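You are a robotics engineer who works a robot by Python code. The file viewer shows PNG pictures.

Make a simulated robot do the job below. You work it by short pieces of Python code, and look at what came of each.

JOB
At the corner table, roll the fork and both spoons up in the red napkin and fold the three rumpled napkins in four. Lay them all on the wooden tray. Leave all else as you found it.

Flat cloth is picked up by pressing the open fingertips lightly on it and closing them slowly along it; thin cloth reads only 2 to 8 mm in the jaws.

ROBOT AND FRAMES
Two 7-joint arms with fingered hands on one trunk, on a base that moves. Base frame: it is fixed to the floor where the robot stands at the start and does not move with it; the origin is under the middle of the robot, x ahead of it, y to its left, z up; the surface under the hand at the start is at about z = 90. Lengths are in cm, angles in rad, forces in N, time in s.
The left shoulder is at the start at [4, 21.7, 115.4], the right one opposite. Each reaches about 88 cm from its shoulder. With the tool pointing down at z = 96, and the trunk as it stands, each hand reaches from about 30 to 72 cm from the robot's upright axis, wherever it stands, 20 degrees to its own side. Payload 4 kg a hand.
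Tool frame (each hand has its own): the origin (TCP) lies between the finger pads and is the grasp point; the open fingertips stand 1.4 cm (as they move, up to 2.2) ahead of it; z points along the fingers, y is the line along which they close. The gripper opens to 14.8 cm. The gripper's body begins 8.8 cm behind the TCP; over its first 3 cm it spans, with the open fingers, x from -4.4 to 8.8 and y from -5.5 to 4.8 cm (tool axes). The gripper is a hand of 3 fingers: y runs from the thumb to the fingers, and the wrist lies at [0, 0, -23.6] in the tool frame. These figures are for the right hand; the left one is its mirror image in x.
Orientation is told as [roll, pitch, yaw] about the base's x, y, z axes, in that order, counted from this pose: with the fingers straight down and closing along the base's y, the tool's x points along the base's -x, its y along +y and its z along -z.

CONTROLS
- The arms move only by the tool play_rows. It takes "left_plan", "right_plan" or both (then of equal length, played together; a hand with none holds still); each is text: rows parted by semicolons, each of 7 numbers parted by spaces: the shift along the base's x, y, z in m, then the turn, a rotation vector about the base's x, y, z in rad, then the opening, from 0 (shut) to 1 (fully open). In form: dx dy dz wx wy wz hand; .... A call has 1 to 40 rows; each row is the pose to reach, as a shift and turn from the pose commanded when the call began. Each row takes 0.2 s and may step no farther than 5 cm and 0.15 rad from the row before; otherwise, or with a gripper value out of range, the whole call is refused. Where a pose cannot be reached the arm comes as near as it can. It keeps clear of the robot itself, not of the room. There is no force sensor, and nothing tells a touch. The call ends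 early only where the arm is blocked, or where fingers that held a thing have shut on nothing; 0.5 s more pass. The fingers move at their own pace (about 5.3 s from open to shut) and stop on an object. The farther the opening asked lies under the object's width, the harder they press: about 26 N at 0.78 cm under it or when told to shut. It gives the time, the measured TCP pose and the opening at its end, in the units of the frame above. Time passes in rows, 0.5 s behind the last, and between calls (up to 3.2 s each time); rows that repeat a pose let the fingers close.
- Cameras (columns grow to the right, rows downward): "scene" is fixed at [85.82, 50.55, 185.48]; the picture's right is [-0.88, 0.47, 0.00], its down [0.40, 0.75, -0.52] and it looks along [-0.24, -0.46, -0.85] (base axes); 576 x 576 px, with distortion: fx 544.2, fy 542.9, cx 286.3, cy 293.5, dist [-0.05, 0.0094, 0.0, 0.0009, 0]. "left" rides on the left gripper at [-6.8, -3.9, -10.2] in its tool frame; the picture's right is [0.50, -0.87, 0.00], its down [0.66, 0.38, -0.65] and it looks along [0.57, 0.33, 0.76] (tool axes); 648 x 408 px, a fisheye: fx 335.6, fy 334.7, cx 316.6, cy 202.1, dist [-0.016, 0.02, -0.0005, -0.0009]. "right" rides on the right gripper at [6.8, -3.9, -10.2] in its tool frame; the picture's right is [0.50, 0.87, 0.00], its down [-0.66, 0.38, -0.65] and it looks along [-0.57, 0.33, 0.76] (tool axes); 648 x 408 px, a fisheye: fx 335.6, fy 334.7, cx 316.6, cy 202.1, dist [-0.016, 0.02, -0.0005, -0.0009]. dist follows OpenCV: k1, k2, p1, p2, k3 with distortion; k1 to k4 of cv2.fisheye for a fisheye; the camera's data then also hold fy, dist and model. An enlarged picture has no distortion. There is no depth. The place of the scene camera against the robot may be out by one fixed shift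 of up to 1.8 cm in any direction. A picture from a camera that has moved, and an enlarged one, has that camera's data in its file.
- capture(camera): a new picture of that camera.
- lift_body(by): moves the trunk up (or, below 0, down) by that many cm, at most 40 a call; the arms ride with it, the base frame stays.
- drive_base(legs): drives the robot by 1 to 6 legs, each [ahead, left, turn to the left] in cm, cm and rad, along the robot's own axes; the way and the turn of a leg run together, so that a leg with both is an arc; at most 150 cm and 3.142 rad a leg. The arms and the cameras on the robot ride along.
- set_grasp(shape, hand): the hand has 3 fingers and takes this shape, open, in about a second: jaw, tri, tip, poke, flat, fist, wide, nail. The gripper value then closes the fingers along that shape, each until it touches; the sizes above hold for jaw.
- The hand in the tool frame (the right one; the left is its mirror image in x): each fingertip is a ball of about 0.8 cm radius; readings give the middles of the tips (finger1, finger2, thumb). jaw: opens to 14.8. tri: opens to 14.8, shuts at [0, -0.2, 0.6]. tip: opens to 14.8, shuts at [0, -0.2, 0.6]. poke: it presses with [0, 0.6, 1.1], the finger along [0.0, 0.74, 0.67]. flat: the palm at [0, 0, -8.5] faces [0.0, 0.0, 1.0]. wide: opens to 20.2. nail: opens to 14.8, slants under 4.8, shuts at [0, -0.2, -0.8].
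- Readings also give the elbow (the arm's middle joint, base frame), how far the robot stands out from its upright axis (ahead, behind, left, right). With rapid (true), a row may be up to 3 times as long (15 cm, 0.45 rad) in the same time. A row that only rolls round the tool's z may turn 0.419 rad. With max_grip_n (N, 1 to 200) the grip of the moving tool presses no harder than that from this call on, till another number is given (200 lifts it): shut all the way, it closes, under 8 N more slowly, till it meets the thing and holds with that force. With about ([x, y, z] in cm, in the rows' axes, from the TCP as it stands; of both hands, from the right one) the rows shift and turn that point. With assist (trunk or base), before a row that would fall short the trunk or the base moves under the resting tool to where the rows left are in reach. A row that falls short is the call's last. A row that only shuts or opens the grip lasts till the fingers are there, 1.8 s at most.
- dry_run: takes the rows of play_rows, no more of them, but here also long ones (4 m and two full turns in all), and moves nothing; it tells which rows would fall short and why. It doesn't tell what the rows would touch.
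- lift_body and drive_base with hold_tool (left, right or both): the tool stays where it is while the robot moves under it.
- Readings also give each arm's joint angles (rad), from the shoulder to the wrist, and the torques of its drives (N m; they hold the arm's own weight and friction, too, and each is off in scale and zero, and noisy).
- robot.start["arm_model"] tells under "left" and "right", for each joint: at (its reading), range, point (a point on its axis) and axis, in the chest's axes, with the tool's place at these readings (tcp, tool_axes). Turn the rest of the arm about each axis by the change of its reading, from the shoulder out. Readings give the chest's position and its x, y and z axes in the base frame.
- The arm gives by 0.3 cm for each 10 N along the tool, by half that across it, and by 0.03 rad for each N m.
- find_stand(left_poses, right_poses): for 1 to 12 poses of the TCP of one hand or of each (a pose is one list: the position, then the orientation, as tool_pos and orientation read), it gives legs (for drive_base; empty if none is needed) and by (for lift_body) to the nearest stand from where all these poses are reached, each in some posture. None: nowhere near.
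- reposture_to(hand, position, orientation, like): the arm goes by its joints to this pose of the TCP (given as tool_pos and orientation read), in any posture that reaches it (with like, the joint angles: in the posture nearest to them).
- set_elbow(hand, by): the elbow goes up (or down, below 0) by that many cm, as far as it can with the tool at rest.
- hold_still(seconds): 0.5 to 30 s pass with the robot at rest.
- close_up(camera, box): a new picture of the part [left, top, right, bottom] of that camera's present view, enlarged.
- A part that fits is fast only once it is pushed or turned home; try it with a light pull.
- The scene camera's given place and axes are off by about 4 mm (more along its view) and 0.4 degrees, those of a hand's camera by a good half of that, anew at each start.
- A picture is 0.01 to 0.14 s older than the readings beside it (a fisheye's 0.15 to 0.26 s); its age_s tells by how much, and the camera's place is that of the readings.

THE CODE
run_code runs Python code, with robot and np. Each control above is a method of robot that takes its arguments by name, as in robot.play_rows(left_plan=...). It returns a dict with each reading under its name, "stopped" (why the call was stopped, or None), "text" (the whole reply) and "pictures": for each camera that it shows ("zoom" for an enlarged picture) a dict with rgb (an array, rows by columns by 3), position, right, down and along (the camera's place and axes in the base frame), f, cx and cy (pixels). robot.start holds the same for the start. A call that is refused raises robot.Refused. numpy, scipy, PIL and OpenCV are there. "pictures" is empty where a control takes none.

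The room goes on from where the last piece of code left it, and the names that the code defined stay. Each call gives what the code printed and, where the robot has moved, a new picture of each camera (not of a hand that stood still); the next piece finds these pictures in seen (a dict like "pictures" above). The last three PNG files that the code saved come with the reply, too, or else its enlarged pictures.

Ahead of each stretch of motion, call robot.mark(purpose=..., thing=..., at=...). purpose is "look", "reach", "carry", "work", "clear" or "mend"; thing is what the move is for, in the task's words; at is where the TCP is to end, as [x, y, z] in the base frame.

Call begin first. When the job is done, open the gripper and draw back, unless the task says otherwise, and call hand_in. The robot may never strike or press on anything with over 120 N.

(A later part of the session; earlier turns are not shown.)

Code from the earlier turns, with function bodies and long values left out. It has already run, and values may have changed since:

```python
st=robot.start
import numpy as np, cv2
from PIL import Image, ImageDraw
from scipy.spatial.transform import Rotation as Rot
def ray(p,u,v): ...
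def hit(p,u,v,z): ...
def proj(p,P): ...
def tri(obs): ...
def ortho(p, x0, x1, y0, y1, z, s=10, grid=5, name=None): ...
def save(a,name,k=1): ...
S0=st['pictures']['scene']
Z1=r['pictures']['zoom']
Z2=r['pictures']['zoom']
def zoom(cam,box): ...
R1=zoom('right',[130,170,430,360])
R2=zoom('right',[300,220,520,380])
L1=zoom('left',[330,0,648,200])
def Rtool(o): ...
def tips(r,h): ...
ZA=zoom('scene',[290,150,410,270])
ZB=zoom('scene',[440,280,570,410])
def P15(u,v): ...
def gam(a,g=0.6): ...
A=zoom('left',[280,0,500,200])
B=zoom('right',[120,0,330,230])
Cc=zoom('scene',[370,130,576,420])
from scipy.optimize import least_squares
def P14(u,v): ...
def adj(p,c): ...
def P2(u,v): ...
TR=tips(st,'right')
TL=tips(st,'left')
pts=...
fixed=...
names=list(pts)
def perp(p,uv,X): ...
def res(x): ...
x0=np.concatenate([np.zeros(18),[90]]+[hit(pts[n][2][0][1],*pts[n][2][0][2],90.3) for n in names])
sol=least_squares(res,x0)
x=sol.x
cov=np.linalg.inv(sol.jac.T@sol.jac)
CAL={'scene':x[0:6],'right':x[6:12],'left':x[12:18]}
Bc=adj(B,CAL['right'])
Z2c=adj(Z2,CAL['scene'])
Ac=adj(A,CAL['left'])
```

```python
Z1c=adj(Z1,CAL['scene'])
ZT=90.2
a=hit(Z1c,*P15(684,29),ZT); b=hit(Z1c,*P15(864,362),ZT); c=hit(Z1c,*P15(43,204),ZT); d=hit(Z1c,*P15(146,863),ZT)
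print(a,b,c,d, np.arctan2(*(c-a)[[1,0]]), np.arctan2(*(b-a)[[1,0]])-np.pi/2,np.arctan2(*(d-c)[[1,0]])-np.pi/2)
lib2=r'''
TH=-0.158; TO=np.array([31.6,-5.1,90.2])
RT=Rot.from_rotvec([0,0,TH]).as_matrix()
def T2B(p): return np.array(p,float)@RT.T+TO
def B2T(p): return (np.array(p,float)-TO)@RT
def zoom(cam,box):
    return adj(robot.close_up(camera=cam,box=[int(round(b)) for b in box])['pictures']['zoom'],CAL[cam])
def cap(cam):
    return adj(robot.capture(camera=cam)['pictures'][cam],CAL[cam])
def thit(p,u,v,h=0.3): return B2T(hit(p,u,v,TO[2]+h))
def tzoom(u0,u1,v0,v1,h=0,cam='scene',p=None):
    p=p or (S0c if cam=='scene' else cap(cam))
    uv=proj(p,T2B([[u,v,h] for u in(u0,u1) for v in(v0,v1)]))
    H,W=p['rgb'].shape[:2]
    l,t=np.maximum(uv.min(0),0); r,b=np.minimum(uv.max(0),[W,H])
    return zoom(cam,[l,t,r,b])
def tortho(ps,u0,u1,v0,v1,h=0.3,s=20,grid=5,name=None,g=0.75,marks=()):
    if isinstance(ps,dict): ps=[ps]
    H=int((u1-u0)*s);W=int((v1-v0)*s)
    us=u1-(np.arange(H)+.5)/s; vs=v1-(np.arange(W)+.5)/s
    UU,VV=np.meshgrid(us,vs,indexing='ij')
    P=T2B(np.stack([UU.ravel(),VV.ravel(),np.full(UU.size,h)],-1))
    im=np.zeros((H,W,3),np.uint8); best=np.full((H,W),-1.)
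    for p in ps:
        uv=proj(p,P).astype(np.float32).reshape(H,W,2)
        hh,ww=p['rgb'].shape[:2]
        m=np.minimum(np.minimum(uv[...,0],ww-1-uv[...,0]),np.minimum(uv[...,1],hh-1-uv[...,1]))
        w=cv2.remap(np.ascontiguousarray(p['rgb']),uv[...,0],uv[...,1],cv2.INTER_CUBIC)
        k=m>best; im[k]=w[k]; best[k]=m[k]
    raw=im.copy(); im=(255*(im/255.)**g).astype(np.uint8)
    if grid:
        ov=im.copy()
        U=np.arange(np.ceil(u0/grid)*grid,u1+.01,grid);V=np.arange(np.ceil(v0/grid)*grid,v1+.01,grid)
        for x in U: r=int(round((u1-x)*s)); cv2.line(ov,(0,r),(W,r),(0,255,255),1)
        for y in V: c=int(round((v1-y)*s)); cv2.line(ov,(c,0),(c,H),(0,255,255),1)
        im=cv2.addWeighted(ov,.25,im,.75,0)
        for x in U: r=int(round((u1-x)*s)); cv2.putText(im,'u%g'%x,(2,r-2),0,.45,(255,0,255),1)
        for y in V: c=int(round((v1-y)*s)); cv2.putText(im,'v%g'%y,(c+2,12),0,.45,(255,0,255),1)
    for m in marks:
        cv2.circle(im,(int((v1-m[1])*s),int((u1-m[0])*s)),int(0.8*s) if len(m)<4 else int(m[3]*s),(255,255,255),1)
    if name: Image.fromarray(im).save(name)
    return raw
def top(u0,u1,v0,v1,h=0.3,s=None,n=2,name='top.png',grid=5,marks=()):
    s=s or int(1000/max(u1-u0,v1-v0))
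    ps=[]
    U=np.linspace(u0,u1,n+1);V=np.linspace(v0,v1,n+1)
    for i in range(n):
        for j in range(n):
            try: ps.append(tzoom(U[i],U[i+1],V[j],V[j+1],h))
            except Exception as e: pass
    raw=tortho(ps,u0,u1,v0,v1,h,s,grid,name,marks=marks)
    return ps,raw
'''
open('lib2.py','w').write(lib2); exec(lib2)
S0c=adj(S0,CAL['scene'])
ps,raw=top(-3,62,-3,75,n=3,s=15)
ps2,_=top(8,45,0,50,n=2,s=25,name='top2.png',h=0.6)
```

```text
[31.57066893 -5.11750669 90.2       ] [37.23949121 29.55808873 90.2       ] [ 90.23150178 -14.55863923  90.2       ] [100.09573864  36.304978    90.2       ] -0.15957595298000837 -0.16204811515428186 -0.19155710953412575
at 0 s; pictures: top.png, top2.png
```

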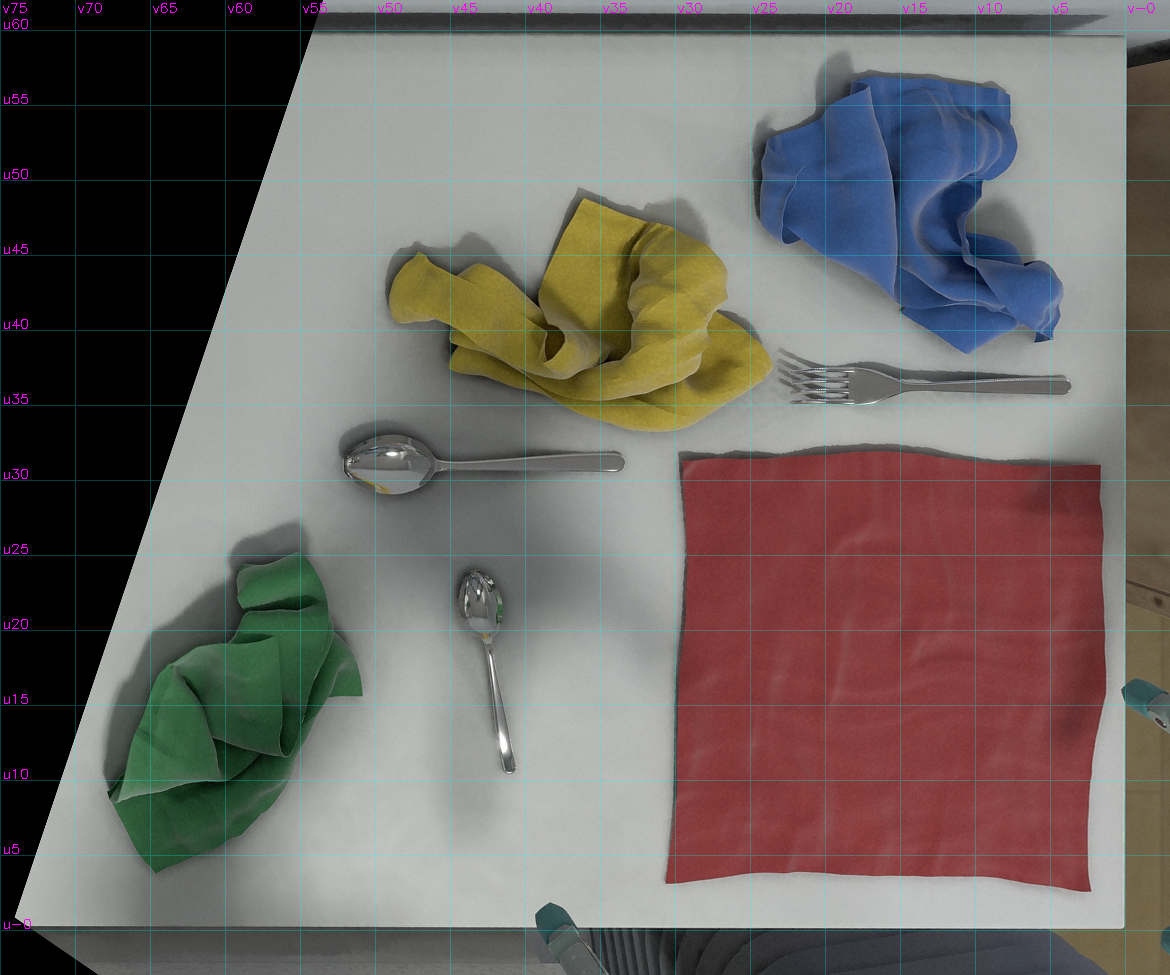

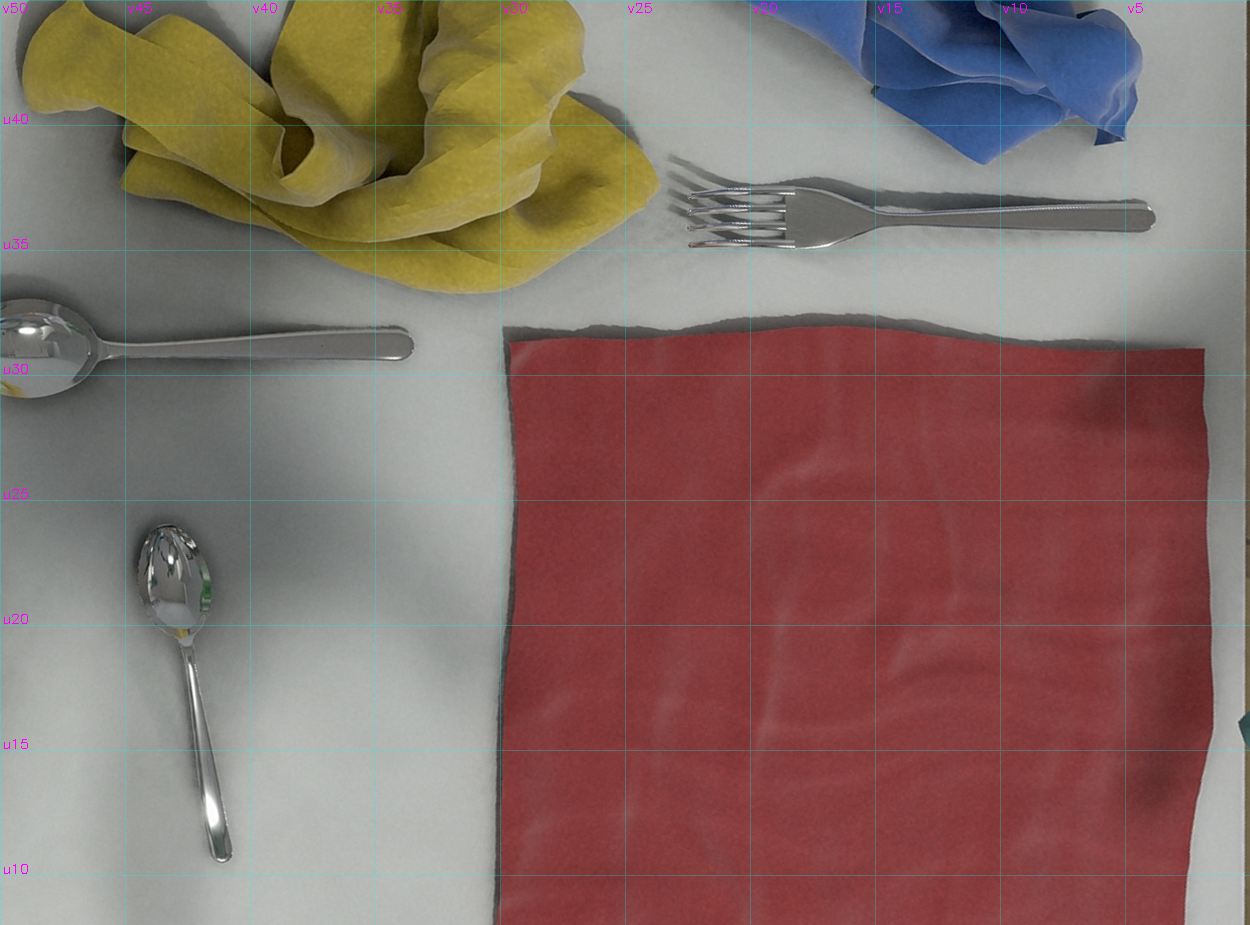

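```python
ps3,_=top(10,65,-85,0,h=-10.0,n=2,s=12,name='tray.png')
lib3=r'''
AM=robot.start['arm_model']
def fk(h,q,chest=None):
    m=AM[h]; R=np.eye(3); t=np.zeros(3); pts=[]; axs=[]
    for i in range(7):
        p=np.array(m['point'][i]); a=np.array(m['axis'][i]); a=a/np.linalg.norm(a)
        pts.append(R@p+t); axs.append(R@a)
        Ri=Rot.from_rotvec(a*(q[i]-m['at'][i])).as_matrix()
        t=t+R@(p-Ri@p); R=R@Ri
    P=R@np.array(m['tcp'])+t; Ro=R@np.array(m['tool_axes']).T
    pts=np.array(pts);axs=np.array(axs)
    if chest is not None:
        c,Rc=chest; P=Rc@P+c; Ro=Rc@Ro; pts=pts@Rc.T+c; axs=axs@Rc.T
    return P,Ro,pts,axs
def chest_of(r): return np.array(r['chest position']),np.array(r['chest axes']).T
def ik(h,P,R,chest,q0,it=80):
    q=np.array(q0,float); rg=np.array(AM[h]['range'])
    for k in range(it):
        p,Ro,pts,axs=fk(h,q,chest)
        e=np.r_[P-p,20*Rot.from_matrix(R@Ro.T).as_rotvec()]
        if np.linalg.norm(e)<0.02: break
        J=np.vstack([np.cross(axs,p-pts).T,20*axs.T])
        ee=e*min(1,5/np.linalg.norm(e))
        dq=J.T@np.linalg.solve(J@J.T+1.0*np.eye(6),ee)
        q=np.clip(q+dq,rg[:,0]+.03,rg[:,1]-.03)
    return q,np.linalg.norm(e)
def Rt(yaw=90,tu=0,tv=0):
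    # tool rotation in the base frame: yaw (deg, table frame), then lean: tu>0 the fingers point toward +u, tv>0 toward +v
    L=Rot.from_rotvec(np.radians([tv,-tu,0])).as_matrix()
    return RT@L@Rot.from_euler('z',yaw,degrees=True).as_matrix()@np.diag([-1.,1,-1])
'''
open('lib3.py','w').write(lib3); exec(lib3)
ch=chest_of(st)
for h in('left','right'):
    P,Ro,pts,axs=fk(h,st[h+'_joint angles'],ch); print(h,P.round(2),Ro.round(3).tolist(),pts.round(1).tolist())
for dx,dy,dth in((0,0,0),(4,0,0),(4,4,0)):
  c=(ch[0]+[dx,dy,0],Rot.from_rotvec([0,0,dth]).as_matrix()@ch[1])
  print('base',dx,dy,dth)
  for n,h,p,yaw in(('fork','left',(36.3,13,1),90),('fork','right',(36.3,13,1),90),('spoon','left',(31,44,1),90),('tea','left',(17.5,42.3,1),10)):
    for tu in(0,5,10,15,20):
        q,e=ik(h,T2B(p),Rt(yaw,tu),c,st[h+'_joint angles'])
        if e<.1: print(n,h,tu,q.round(2));break
```

```text
left [ 40.61  32.22 111.58] [[-1.0, -0.004, 0.003], [-0.004, 1.0, 0.0], [-0.003, 0.0, -1.0]] [[4.0, 14.6, 115.4], [4.0, 21.7, 115.4], [9.0, 31.1, 118.1], [22.8, 51.5, 125.4], [29.8, 46.6, 129.3], [40.5, 32.2, 135.1], [40.6, 32.2, 129.6]]
right [ 44.56  -4.61 104.21] [[-1.0, -0.0, 0.003], [-0.0, 1.0, 0.003], [-0.003, 0.003, -1.0]] [[4.0, -14.6, 115.4], [4.0, -21.7, 115.4], [14.1, -25.5, 117.5], [38.5, -31.5, 122.9], [42.4, -23.2, 124.9], [44.5, -4.7, 127.8], [44.5, -4.7, 122.3]]
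base 0 0 0
fork left 10 [ 1.5  -0.15 -1.24  0.38 -2.51  1.76 -0.2 ]
fork right 15 [ 1.58 -0.25 -1.76  0.35 -2.04  1.57  0.31]
spoon left 5 [ 1.52  0.36 -1.35  0.39 -2.35  1.84 -0.71]
tea left 0 [ 1.56  0.84 -1.57  1.42 -2.18  1.89 -1.58]
base 4 0 0
fork left 0 [ 1.53 -0.19 -1.34  0.28 -2.45  1.95 -0.33]
fork right 5 [ 1.6  -0.2  -1.78  0.43 -1.96  1.74  0.25]
spoon left 0 [ 1.51  0.5  -1.4   0.73 -2.37  1.98 -0.59]
tea left 0 [ 1.55  0.93 -1.57  1.62 -2.19  1.9  -1.48]
base 4 4 0
fork left 5 [ 1.5  -0.17 -1.29  0.5  -2.51  1.9  -0.13]
fork right 0 [ 1.59 -0.2  -1.81  0.26 -1.92  1.85  0.03]
spoon left 0 [ 1.5   0.47 -1.39  0.8  -2.39  2.   -0.5 ]
tea left 0 [ 1.54  0.87 -1.55  1.66 -2.21  1.91 -1.38]
at 0 s; pictures: tray.png
```

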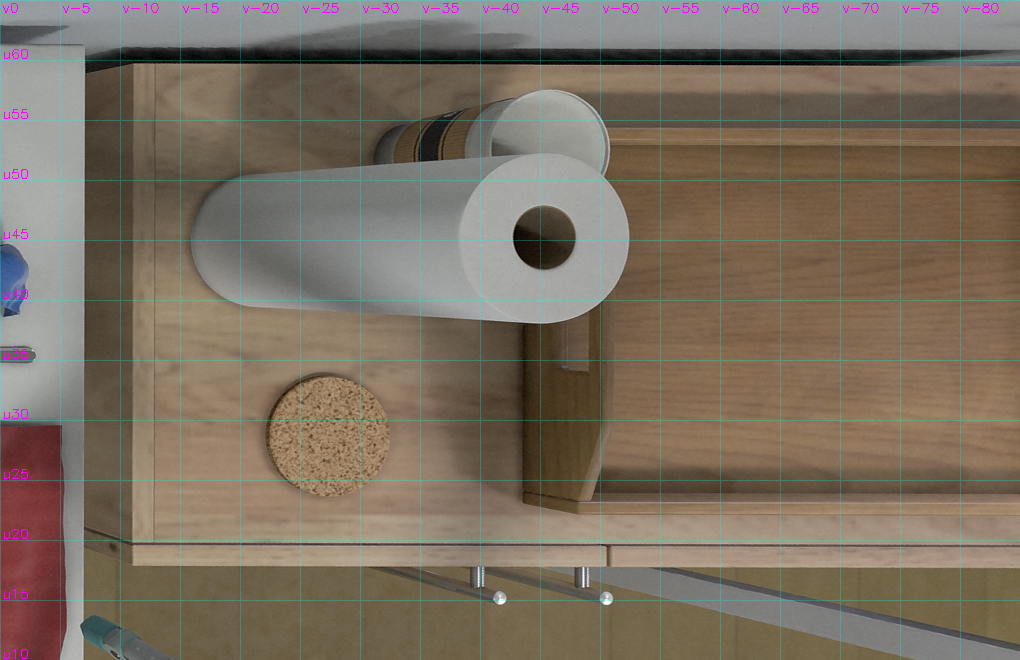

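```python
def hit_u(p,uv,u):
    o=B2T(p['position']); r=ray(p,*uv)@RT; return o+r*(u-o[0])/r[0]
def hit_v(p,uv,v):
    o=B2T(p['position']); r=ray(p,*uv)@RT; return o+r*(v-o[1])/r[1]
R1c=adj(R1,CAL['right']);R2c=adj(R2,CAL['right'])
for uv in((274,388),(320,402),(360,424),(430,465),(470,490),(500,507),(540,522)): print('fork',hit_u(R1c,P15(*uv),36.32).round(2))
for uv in((397,464),(450,487),(485,510),(520,536),(560,567),(590,587),(670,628)): print('spoon',hit_u(R2c,P15(*uv),31.12).round(2))
print(B2T(S0c['position']))
a=tzoom(36,59,2,26);b=tzoom(31,52,22,51);c=tzoom(2,28,49,70)
save(gam(a['rgb'],.7),'a.png',1.6);save(gam(b['rgb'],.7),'b.png',1.6);save(gam(c['rgb'],.6),'c.png',1.6)
```

```text
fork [3.632e+01 3.930e+00 2.000e-02]
fork [36.32  5.79 -0.29]
fork [36.32  7.61 -0.12]
fork [36.32 10.97  0.31]
fork [36.32 12.99  0.64]
fork [36.32 14.53  0.81]
fork [36.32 16.62  0.67]
spoon [31.12 33.72  0.16]
spoon [ 3.112e+01  3.701e+01 -3.000e-02]
spoon [31.12 39.13  0.23]
spoon [31.12 41.24  0.65]
spoon [31.12 43.68  1.21]
spoon [31.12 45.64  1.48]
spoon [31.12 51.59  1.57]
[44.37663624 63.27005091 93.96488833]
at 0 s; pictures: a.png, b.png, c.png
```

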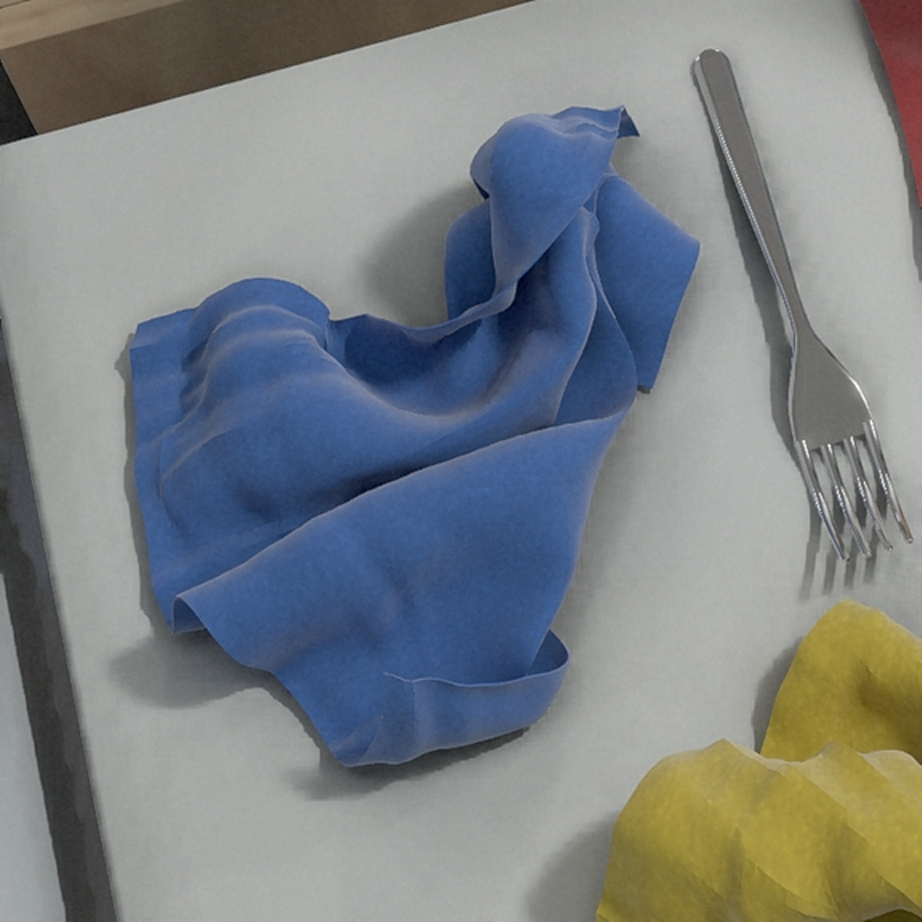

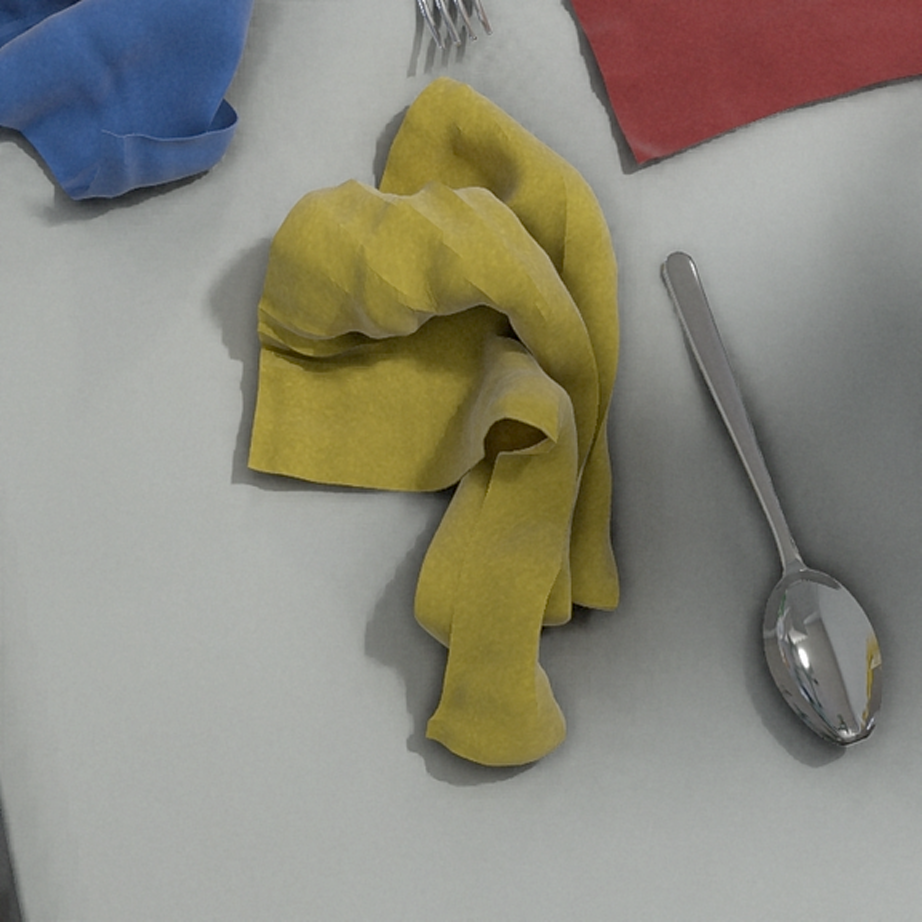

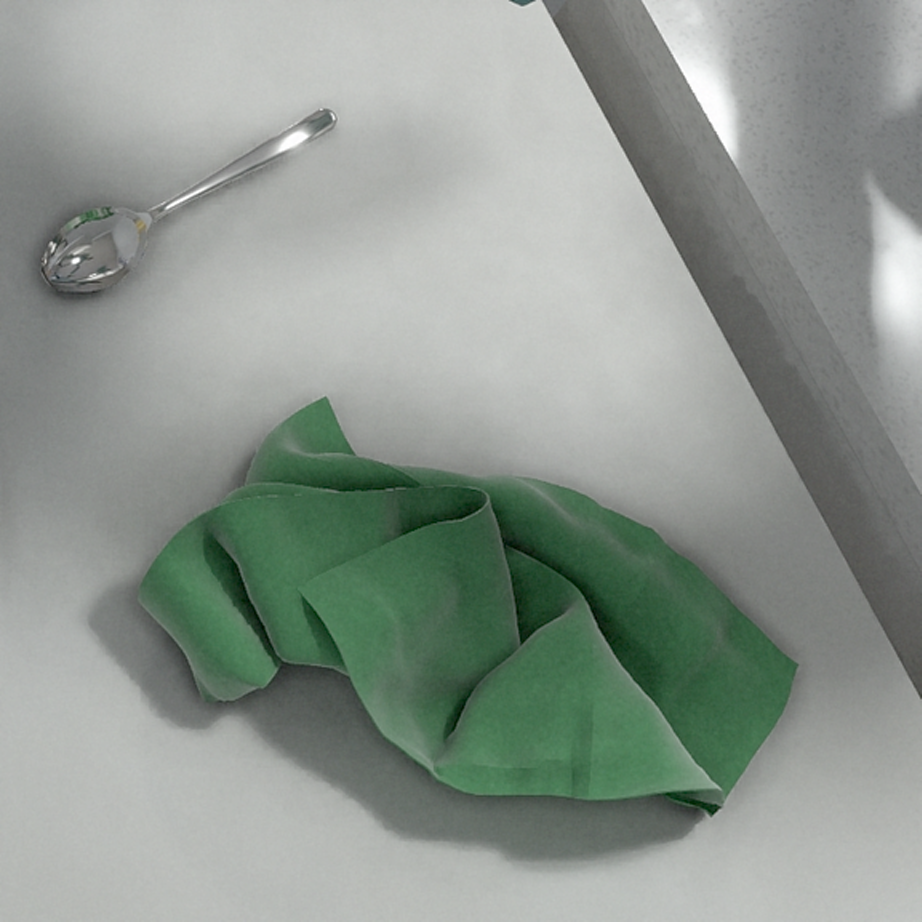

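```python
lib4=r'''
from scipy.spatial.transform import Slerp
HANDS=('left','right')
LOG=[]
def upd(r,sync=False):
    global last
    last=r; LOG.append({k:v for k,v in r.items() if k not in('pictures','text')})
    if sync or r.get('stopped'):
        for h in HANDS:
            CMD[h]=[np.array(r[h+'_tool_pos'],float),Rtool(r[h+'_orientation']),CMD[h][2] if h in CMD else 14.8]
    return r
def show(r=None,hands=HANDS,tq=False):
    r=r or last
    print('t',r['time_s'],'stopped:',r['stopped'],'base',r['robot x, y, heading'],'chest z',r['chest position'][2])
    for h in hands:
        P=np.array(r[h+'_tool_pos']);R=Rtool(r[h+'_orientation'])
        print(' ',h,'tcp',B2T(P).round(2),'err',((P-CMD[h][0])@RT).round(2),'rot',np.round(np.linalg.norm(Rot.from_matrix(R@CMD[h][1].T).as_rotvec()),3),'w',r[h+'_width'],'tips',B2T(tips(r,h)).round(2).tolist())
        print('     q',np.round(r[h+'_joint angles'],2).tolist(),'elb',B2T(r[h+'_elbow']).round(0),('tq',r[h+'_joint torques']) if tq else '')
def W(p,yaw=90,tu=0,tv=0,w=None): return (T2B(p),Rt(yaw,tu,tv),w)
def cur(h): return tuple(CMD[h])
def seg(a,b,n,ease=True,wlin=True):
    s=np.arange(1,n+1)/n; e=s*s*(3-2*s)*.6+.4*s if ease else s
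    sl=Slerp([0,1],Rot.from_matrix([a[1],b[1]]))
    wb=a[2] if b[2] is None else b[2]
    return [(a[0]+(b[0]-a[0])*x,sl(min(1,x)).as_matrix(),a[2]+(wb-a[2])*(y if wlin else 1)) for x,y in zip(e,s)]
def chain(a,legs,smooth=0):
    out=[]
    for L in legs:
        b,n=L[0],L[1]
        out+=seg(a,b,n,*L[2:]); a=out[-1]
    return out
def spline(a,legs):
    # smooth path through the waypoints; legs = [(waypoint, rows)]
    from scipy.interpolate import PchipInterpolator as PI
    t=np.r_[0,np.cumsum([n for _,n in legs])]; ws=[a[2]]
    for b,_ in legs: ws.append(ws[-1] if b[2] is None else b[2])
    P=np.array([a[0]]+[b[0] for b,_ in legs]); Rs=Rot.from_matrix([a[1]]+[b[1] for b,_ in legs])
    tt=np.arange(1,t[-1]+1)
    Pt=B2T(P)
    if len(t)>2: PP=T2B(PI(t,Pt)(tt))
    else: PP=np.array([np.interp(tt,t,P[:,i]) for i in range(3)]).T
    RR=Slerp(t,Rs)(tt).as_matrix(); WW=np.interp(tt,t,ws)
    return [(p,R,w) for p,R,w in zip(PP,RR,WW)]
def rows_txt(h,path):
    P0,R0,_=CMD[h]
    return '; '.join(' '.join('%.5f'%x for x in list((p-P0)/100)+list(Rot.from_matrix(R@R0.T).as_rotvec())+[min(1,max(0,w/14.8))]) for p,R,w in path)
def pad(left,right):
    n=max(len(left or []),len(right or []))
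    f=lambda p: None if not p else list(p)+[p[-1]]*(n-len(p))
    return f(left),f(right),n
def steps(h,path):
    a=[cur(h)]+list(path)
    return (max(np.linalg.norm(x[0]-y[0]) for x,y in zip(a,a[1:])), max(np.linalg.norm(Rot.from_matrix(x[1]@y[1].T).as_rotvec()) for x,y in zip(a,a[1:])))
def dry(left=None,right=None):
    left,right,n=pad(left,right); kw={}
    idx=np.unique(np.linspace(0,n-1,min(n,40)).round().astype(int))
    for h,p in(('left',left),('right',right)):
        if p: kw[h+'_plan']=rows_txt(h,[p[i] for i in idx]); print(h,n,'rows, max step %.2f cm %.3f rad'%steps(h,p))
    r=robot.dry_run(**kw); print(r['text'][:900]); return r
def play(left=None,right=None,**kw):
    left,right,n=pad(left,right)
    for h,p in(('left',left),('right',right)):
        if p:
            s=steps(h,p); assert kw.get('rapid') or (s[0]<=5 and s[1]<=0.15),(h,s)
    for i in range(0,n,40):
        k=dict(kw)
        for h,p in(('left',left),('right',right)):
            if p: k[h+'_plan']=rows_txt(h,p[i:i+40])
        r=robot.play_rows(**k)
        for h,p in(('left',left),('right',right)):
            if p: CMD[h]=list(p[i:i+40][-1])
        upd(r)
        if r['stopped']: print('STOPPED',r['stopped']); break
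    return r
def mark(purpose,thing,p):
    robot.mark(purpose=purpose,thing=thing,at=[round(float(x),1) for x in T2B(p)])
def pic(r,cam): return adj(r['pictures'][cam],CAL[cam])
def sn(cam): return adj(seen[cam],CAL[cam])
'''
open('lib4.py','w').write(lib4); exec(lib4)
CMD={}; upd(st,True)
mark('reach','fork and big spoon',(31,43.5,5))
r=upd(robot.set_grasp(shape='nail',hand='left')); print(r['text'][:200])
r=upd(robot.set_grasp(shape='nail',hand='right'))
r=upd(robot.drive_base(legs=[[3.4,3.5,0]]),True); print(r['text']); show()
```

```text
time_s: 0.9
left_tool_pos: [41.12, 32.37, 111.29]
left_orientation: [-0.002, 0.002, 0.005]
left_width: 14.79
left_shape: nail
left_fingertips: [[-7.11, 4.09, 0.55], [7.08, 4.14, 0.66], [0.01, -8.24, 0
time_s: 3.6
left_tool_pos: [44.42, 35.81, 111.4]
left_orientation: [0.0, 0.0, 0.003]
left_width: 14.79
left_shape: nail
left_fingertips: [[-7.11, 4.09, 0.55], [7.08, 4.14, 0.66], [0.01, -8.24, 0.56]]
left_joint angles: [2.059, 1.031, -1.56, 1.902, -2.101, 2.414, -1.553]
left_joint torques: [11.32, -5.59, 5.94, -1.1, -0.1, -0.12, -0.03]
left_elbow: [26.3, 55.1, 125.5]
right_tool_pos: [48.37, -1.06, 103.94]
right_orientation: [0.002, 0.002, -0.004]
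right_width: 14.79
right_shape: nail
right_fingertips: [[7.09, 4.1, 0.57], [-7.01, 4.11, 0.59], [-0.03, -8.13, 0.59]]
right_joint angles: [1.773, 0.356, -1.443, 1.782, -2.079, 2.133, 2.293]
right_joint torques: [12.89, -0.54, 7.95, -1.51, -0.26, -0.28, -0.06]
right_elbow: [41.9, -28.0, 122.9]
trunk travel left (down, up): [-32.5, 18.1]
robot x, y, heading: [3.6, 3.77, 0.001]
stands out: [53.0, 28.0, 58.0, 37.0]
chest position: [3.85, 3.66, 115.35]
chest axes: [[1.0, -0.0003, -0.0034], [0.0003, 1.0, -0.0003], [0.0034, 0.0003, 1.0]]
t 3.6 stopped: None base [3.6, 3.77, 0.001] chest z 115.35
  left tcp [ 6.22 42.42 21.2 ] err [0. 0. 0.] rot 0.0 w 14.79 tips [[12.59, 47.59, 20.65], [-1.43, 45.37, 20.54], [7.53, 34.28, 20.64]]
     q [2.06, 1.03, -1.56, 1.9, -2.1, 2.41, -1.55] elb [-15.  59.  35.] 
  right tcp [15.93  6.63 13.74] err [0. 0. 0.] rot 0.0 w 14.79 tips [[8.29, 9.59, 13.19], [22.22, 11.77, 13.14], [17.2, -1.4, 13.13]]
     q [1.77, 0.36, -1.44, 1.78, -2.08, 2.13, 2.29] elb [ 14. -21.  33.]
at 4 s; pictures: scene, right, left
```

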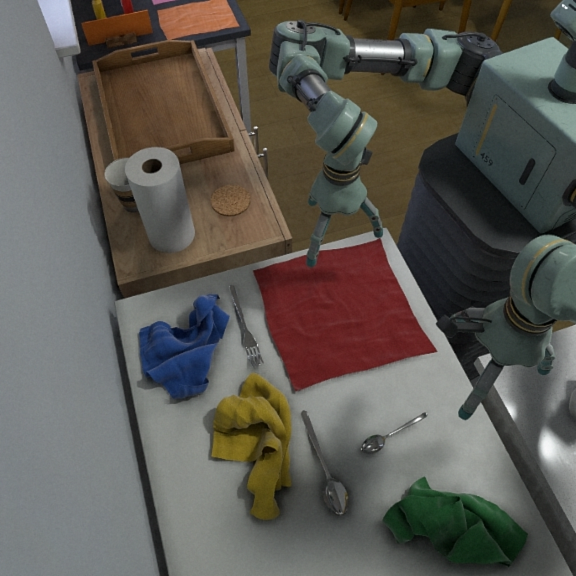

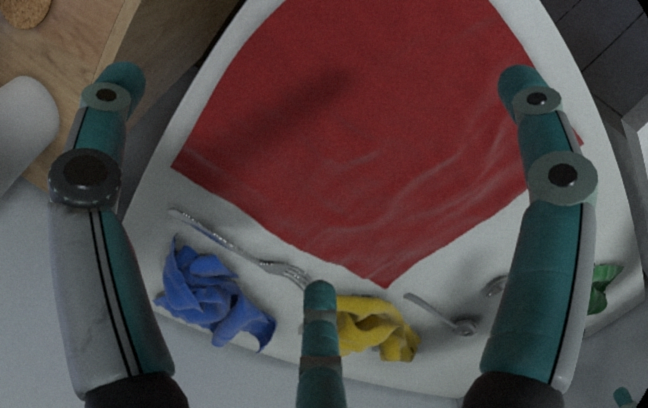

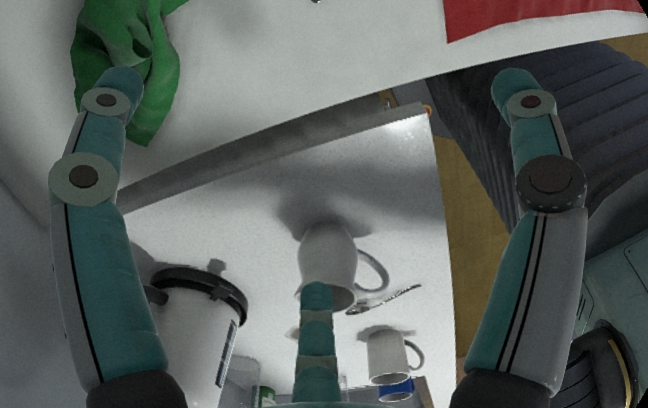

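```python
pl=seg(cur('left'),W((30.7,43.3,5),90,0,0,2.0),24)
pr=seg(cur('right'),W((35.7,12.8,5),90,4,0,2.0),24)
d=dry(pl,pr)
```

```text
left 24 rows, max step 1.59 cm 0.076 rad
right 24 rows, max step 1.22 cm 0.077 rad
every row is in reach
left fingertips at the last pose, as now bent (base frame): [[65.8, 40.5, 94.7], [63.5, 26.5, 94.7], [76.8, 31.5, 94.7]]
right fingertips at the last pose, as now bent (base frame): [[63.7, -4.5, 94.4], [66.0, 9.6, 94.4], [77.0, 0.6, 95.3]]
at 4 s; pictures: scene
```

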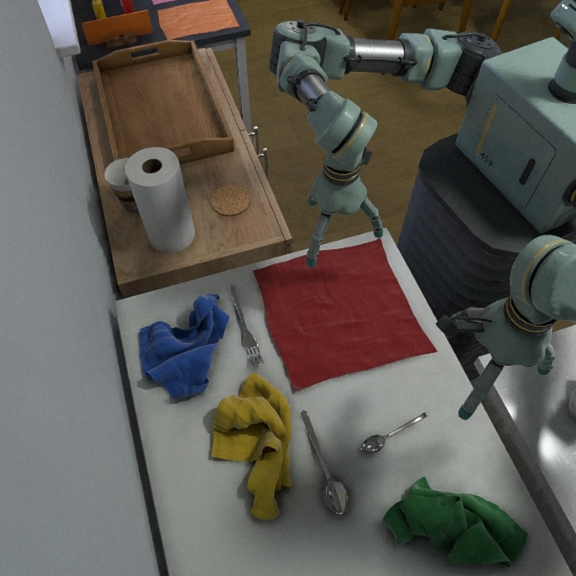

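```python
r=play(pl,pr); show(tq=True); print(r['left_fingertips'],r['right_fingertips'])
HL=zoom('left',[170,20,470,320]);HR=zoom('right',[170,20,470,320])
save(gam(HL['rgb'],.8),'a.png',1.4);save(gam(HR['rgb'],.8),'b.png',1.4)
```

```text
t 10.1 stopped: None base [3.6, 3.77, 0.001] chest z 115.35
  left tcp [30.65 43.27  5.11] err [-0.05 -0.03  0.11] rot 0.002 w 1.83 tips [[29.8, 44.74, 5.85], [29.75, 41.7, 5.81], [32.42, 43.25, 5.9]]
     q [1.59, 0.49, -1.44, 0.85, -2.35, 2.07, -0.5] elb [ 2. 46. 26.] ('tq', [21.21, 0.35, 5.43, 1.0, -0.01, 0.04, -0.07])
  right tcp [35.66 12.75  5.13] err [-0.04 -0.05  0.13] rot 0.007 w 1.92 tips [[34.72, 11.29, 5.86], [34.67, 14.29, 5.83], [37.4, 12.76, 6.04]]
     q [1.7, -0.03, -1.77, 0.71, -1.95, 1.8, 0.32] elb [13. -7. 29.] ('tq', [16.35, 1.04, 5.51, -1.5, -0.31, -0.21, -0.05])
[[-1.47, 0.85, -0.74], [1.57, 0.9, -0.7], [0.02, -1.77, -0.79]] [[1.47, 0.88, -0.79], [-1.53, 0.94, -0.78], [-0.02, -1.8, -0.78]]
at 10 s; pictures: scene, right, left, a.png, b.png
```

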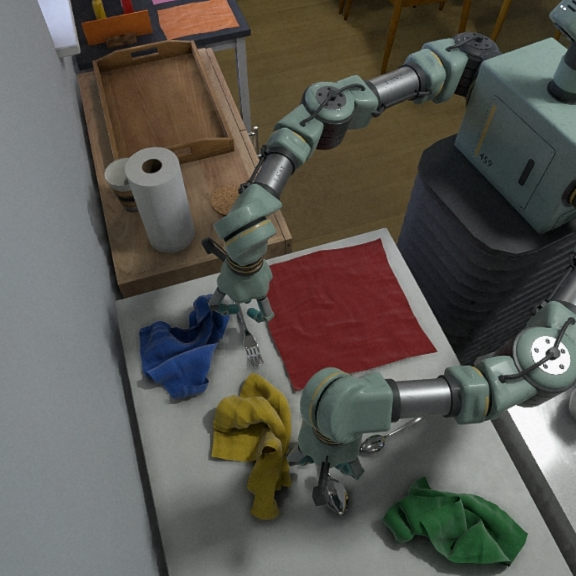

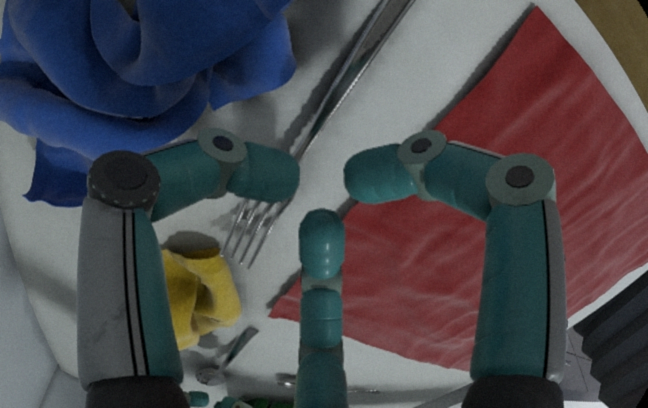

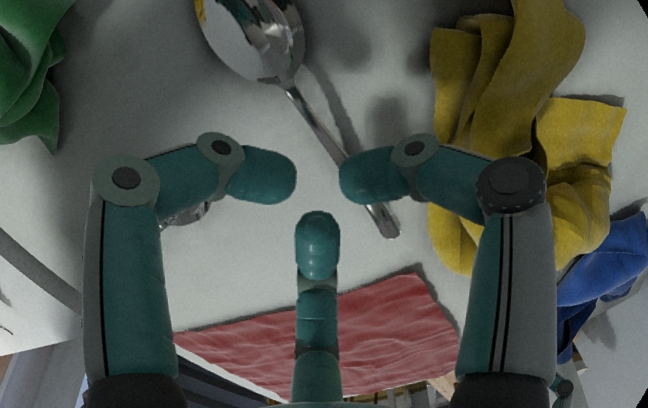

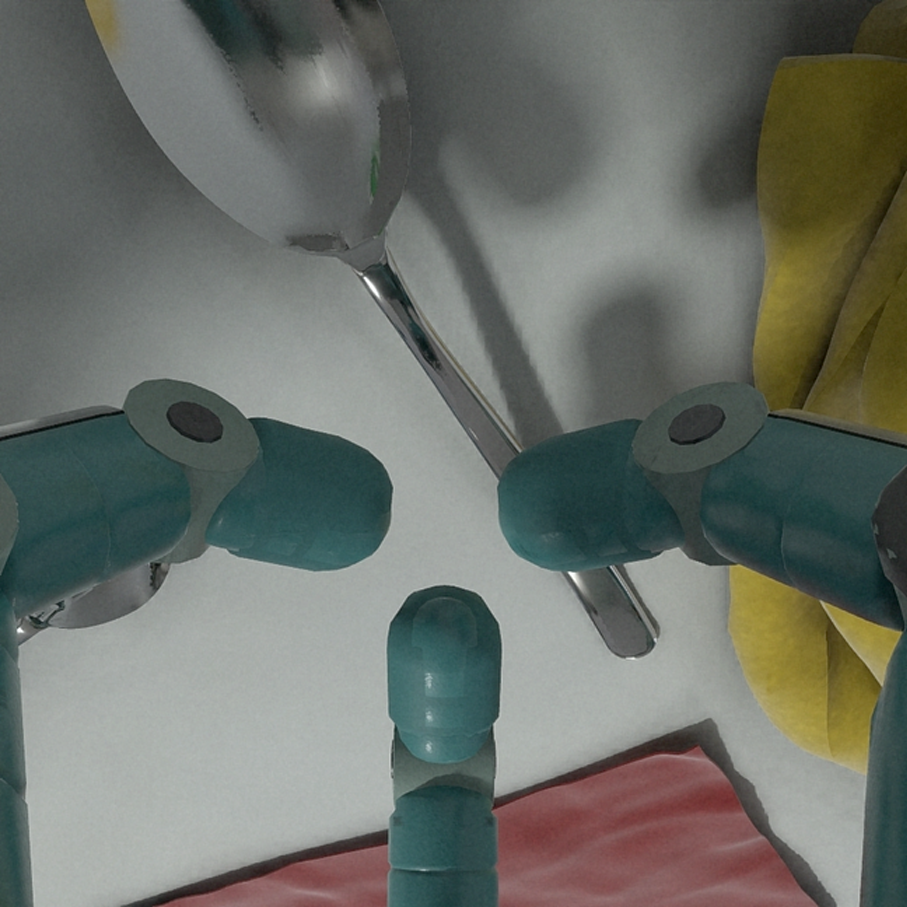

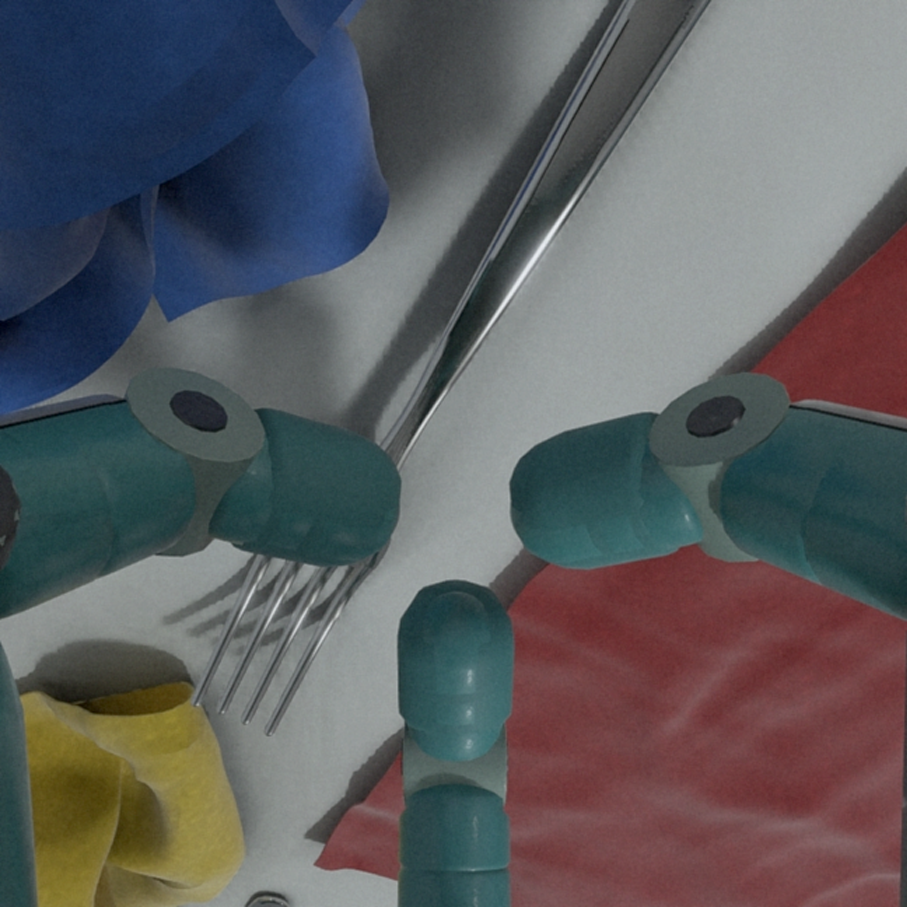

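```python
def rawzoom(cam,box): return robot.close_up(camera=cam,box=[int(round(b)) for b in box])['pictures']['zoom']
SZ=rawzoom('scene',[225,330,325,430]); RZ=rawzoom('right',[200,205,310,335]); LZ=rawzoom('left',[345,190,455,300])
save(gam(SZ['rgb'],.8),'a.png',1.5);save(gam(RZ['rgb'],.7),'b.png',1.5);save(gam(LZ['rgb'],.8),'c.png',1.5)
```

```text
at 10 s; pictures: a.png, b.png, c.png
```

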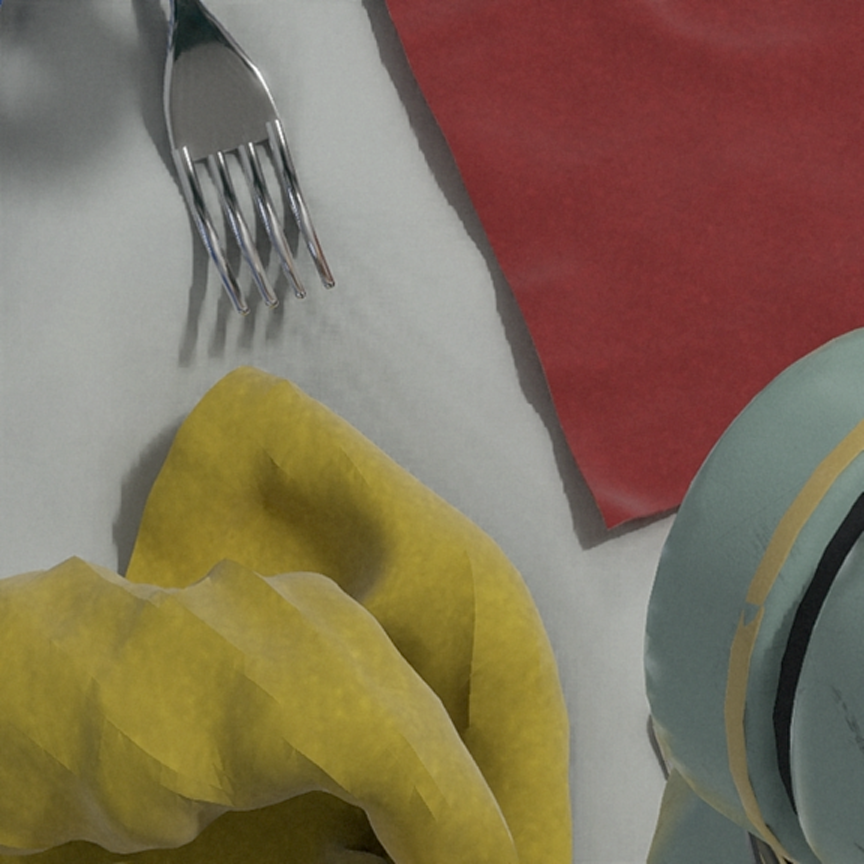

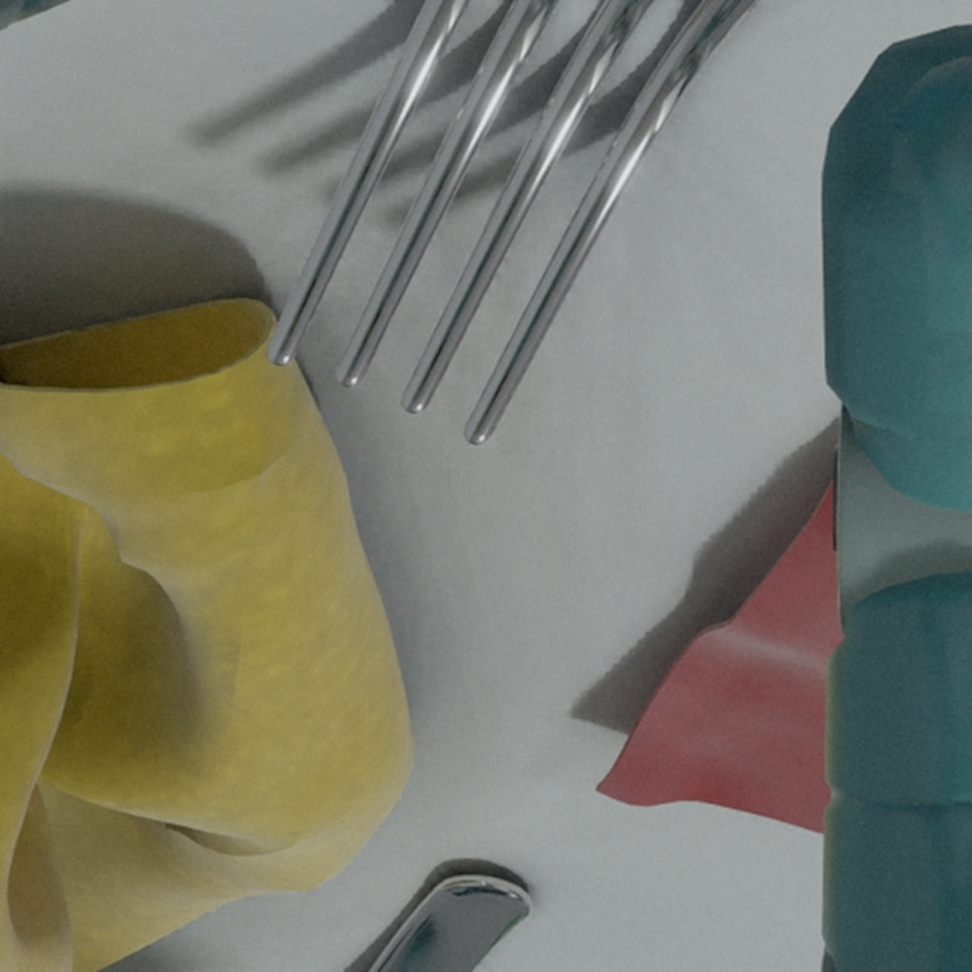

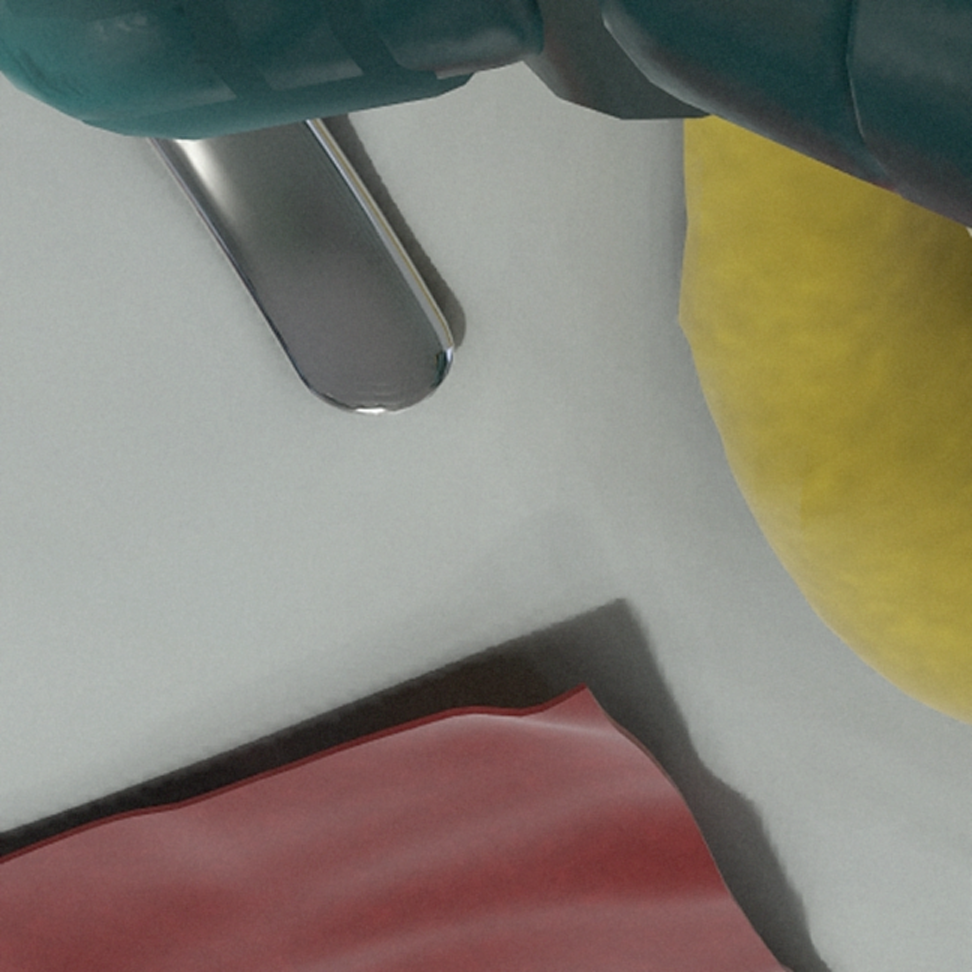

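```python
pts['fl']=(0.6,0.4,pts['fl'][2]+[('scene',SZ,P15(608,528)),('right',RZ,P15(597,790)),('left',LZ,P15(586,686))])
pts['fls']=(0,0.02,[('scene',SZ,P15(583,550)),('right',RZ,P15(569,714)),('left',LZ,P15(624,597))])
pts['t1']=(1.5,2,[('scene',SZ,P15(242,310)),('right',RZ,P15(281,356))])
pts['t4']=(1.5,2,[('scene',SZ,P15(330,283)),('right',RZ,P15(478,435))])
pts['ts1']=(0,0.02,[('scene',SZ,P15(183,366)),('right',RZ,P15(192,137))])
pts['ts2']=(0,0.02,[('scene',SZ,P15(214,358)),('right',RZ,P15(258,168))])
pts['spoon']=(0.5,0.3,pts['spoon'][2]+[('left',LZ,P15(410,402)),('right',RZ,P15(487,880))])
pts['fork']=(0.5,0.3,pts['fork'][2])
pts['fr']=(0.4,0.2,pts['fr'][2]+[('right',seen['right'],(533,4))])
for k in('nr','nl'): pts[k]=(0.4,0.2,pts[k][2])
names=list(pts)
x0=np.concatenate([x[:19]]+[hit(pts[n][2][0][1],*pts[n][2][0][2],90.3) for n in names])
sol=least_squares(res,x0); x=sol.x
cov=np.linalg.inv(sol.jac.T@sol.jac)
print('cost',sol.cost,'zt',x[18],np.sqrt(cov[18,18]))
CAL.update({'scene':x[0:6],'right':x[6:12],'left':x[12:18]})
for k in CAL: print(k,CAL[k].round(4))
for i,n in enumerate(names):
    X=x[19+3*i:22+3*i]
    print(n,X.round(2),[round(np.linalg.norm(perp(adj(p,CAL[c]),uv,X)),2) for c,p,uv in pts[n][2]])
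print([round(np.linalg.norm(perp(adj(p,CAL[c]),uv,X)),2) for c,p,uv,X,s in fixed])
```

```text
Traceback (most recent call last):
  File "code16", line 2, in <module>
    pts['fl']=(0.6,0.4,pts['fl'][2]+[('scene',SZ,P15(608,528)),('right',RZ,P15(597,790)),('left',LZ,P15(586,686))])
                       ~~~^^^^^^
IndexError: only integers, slices (`:`), ellipsis (`...`), numpy.newaxis (`None`) and integer or boolean arrays are valid indices
at 10 s; pictures: none, as the robot has not moved
```

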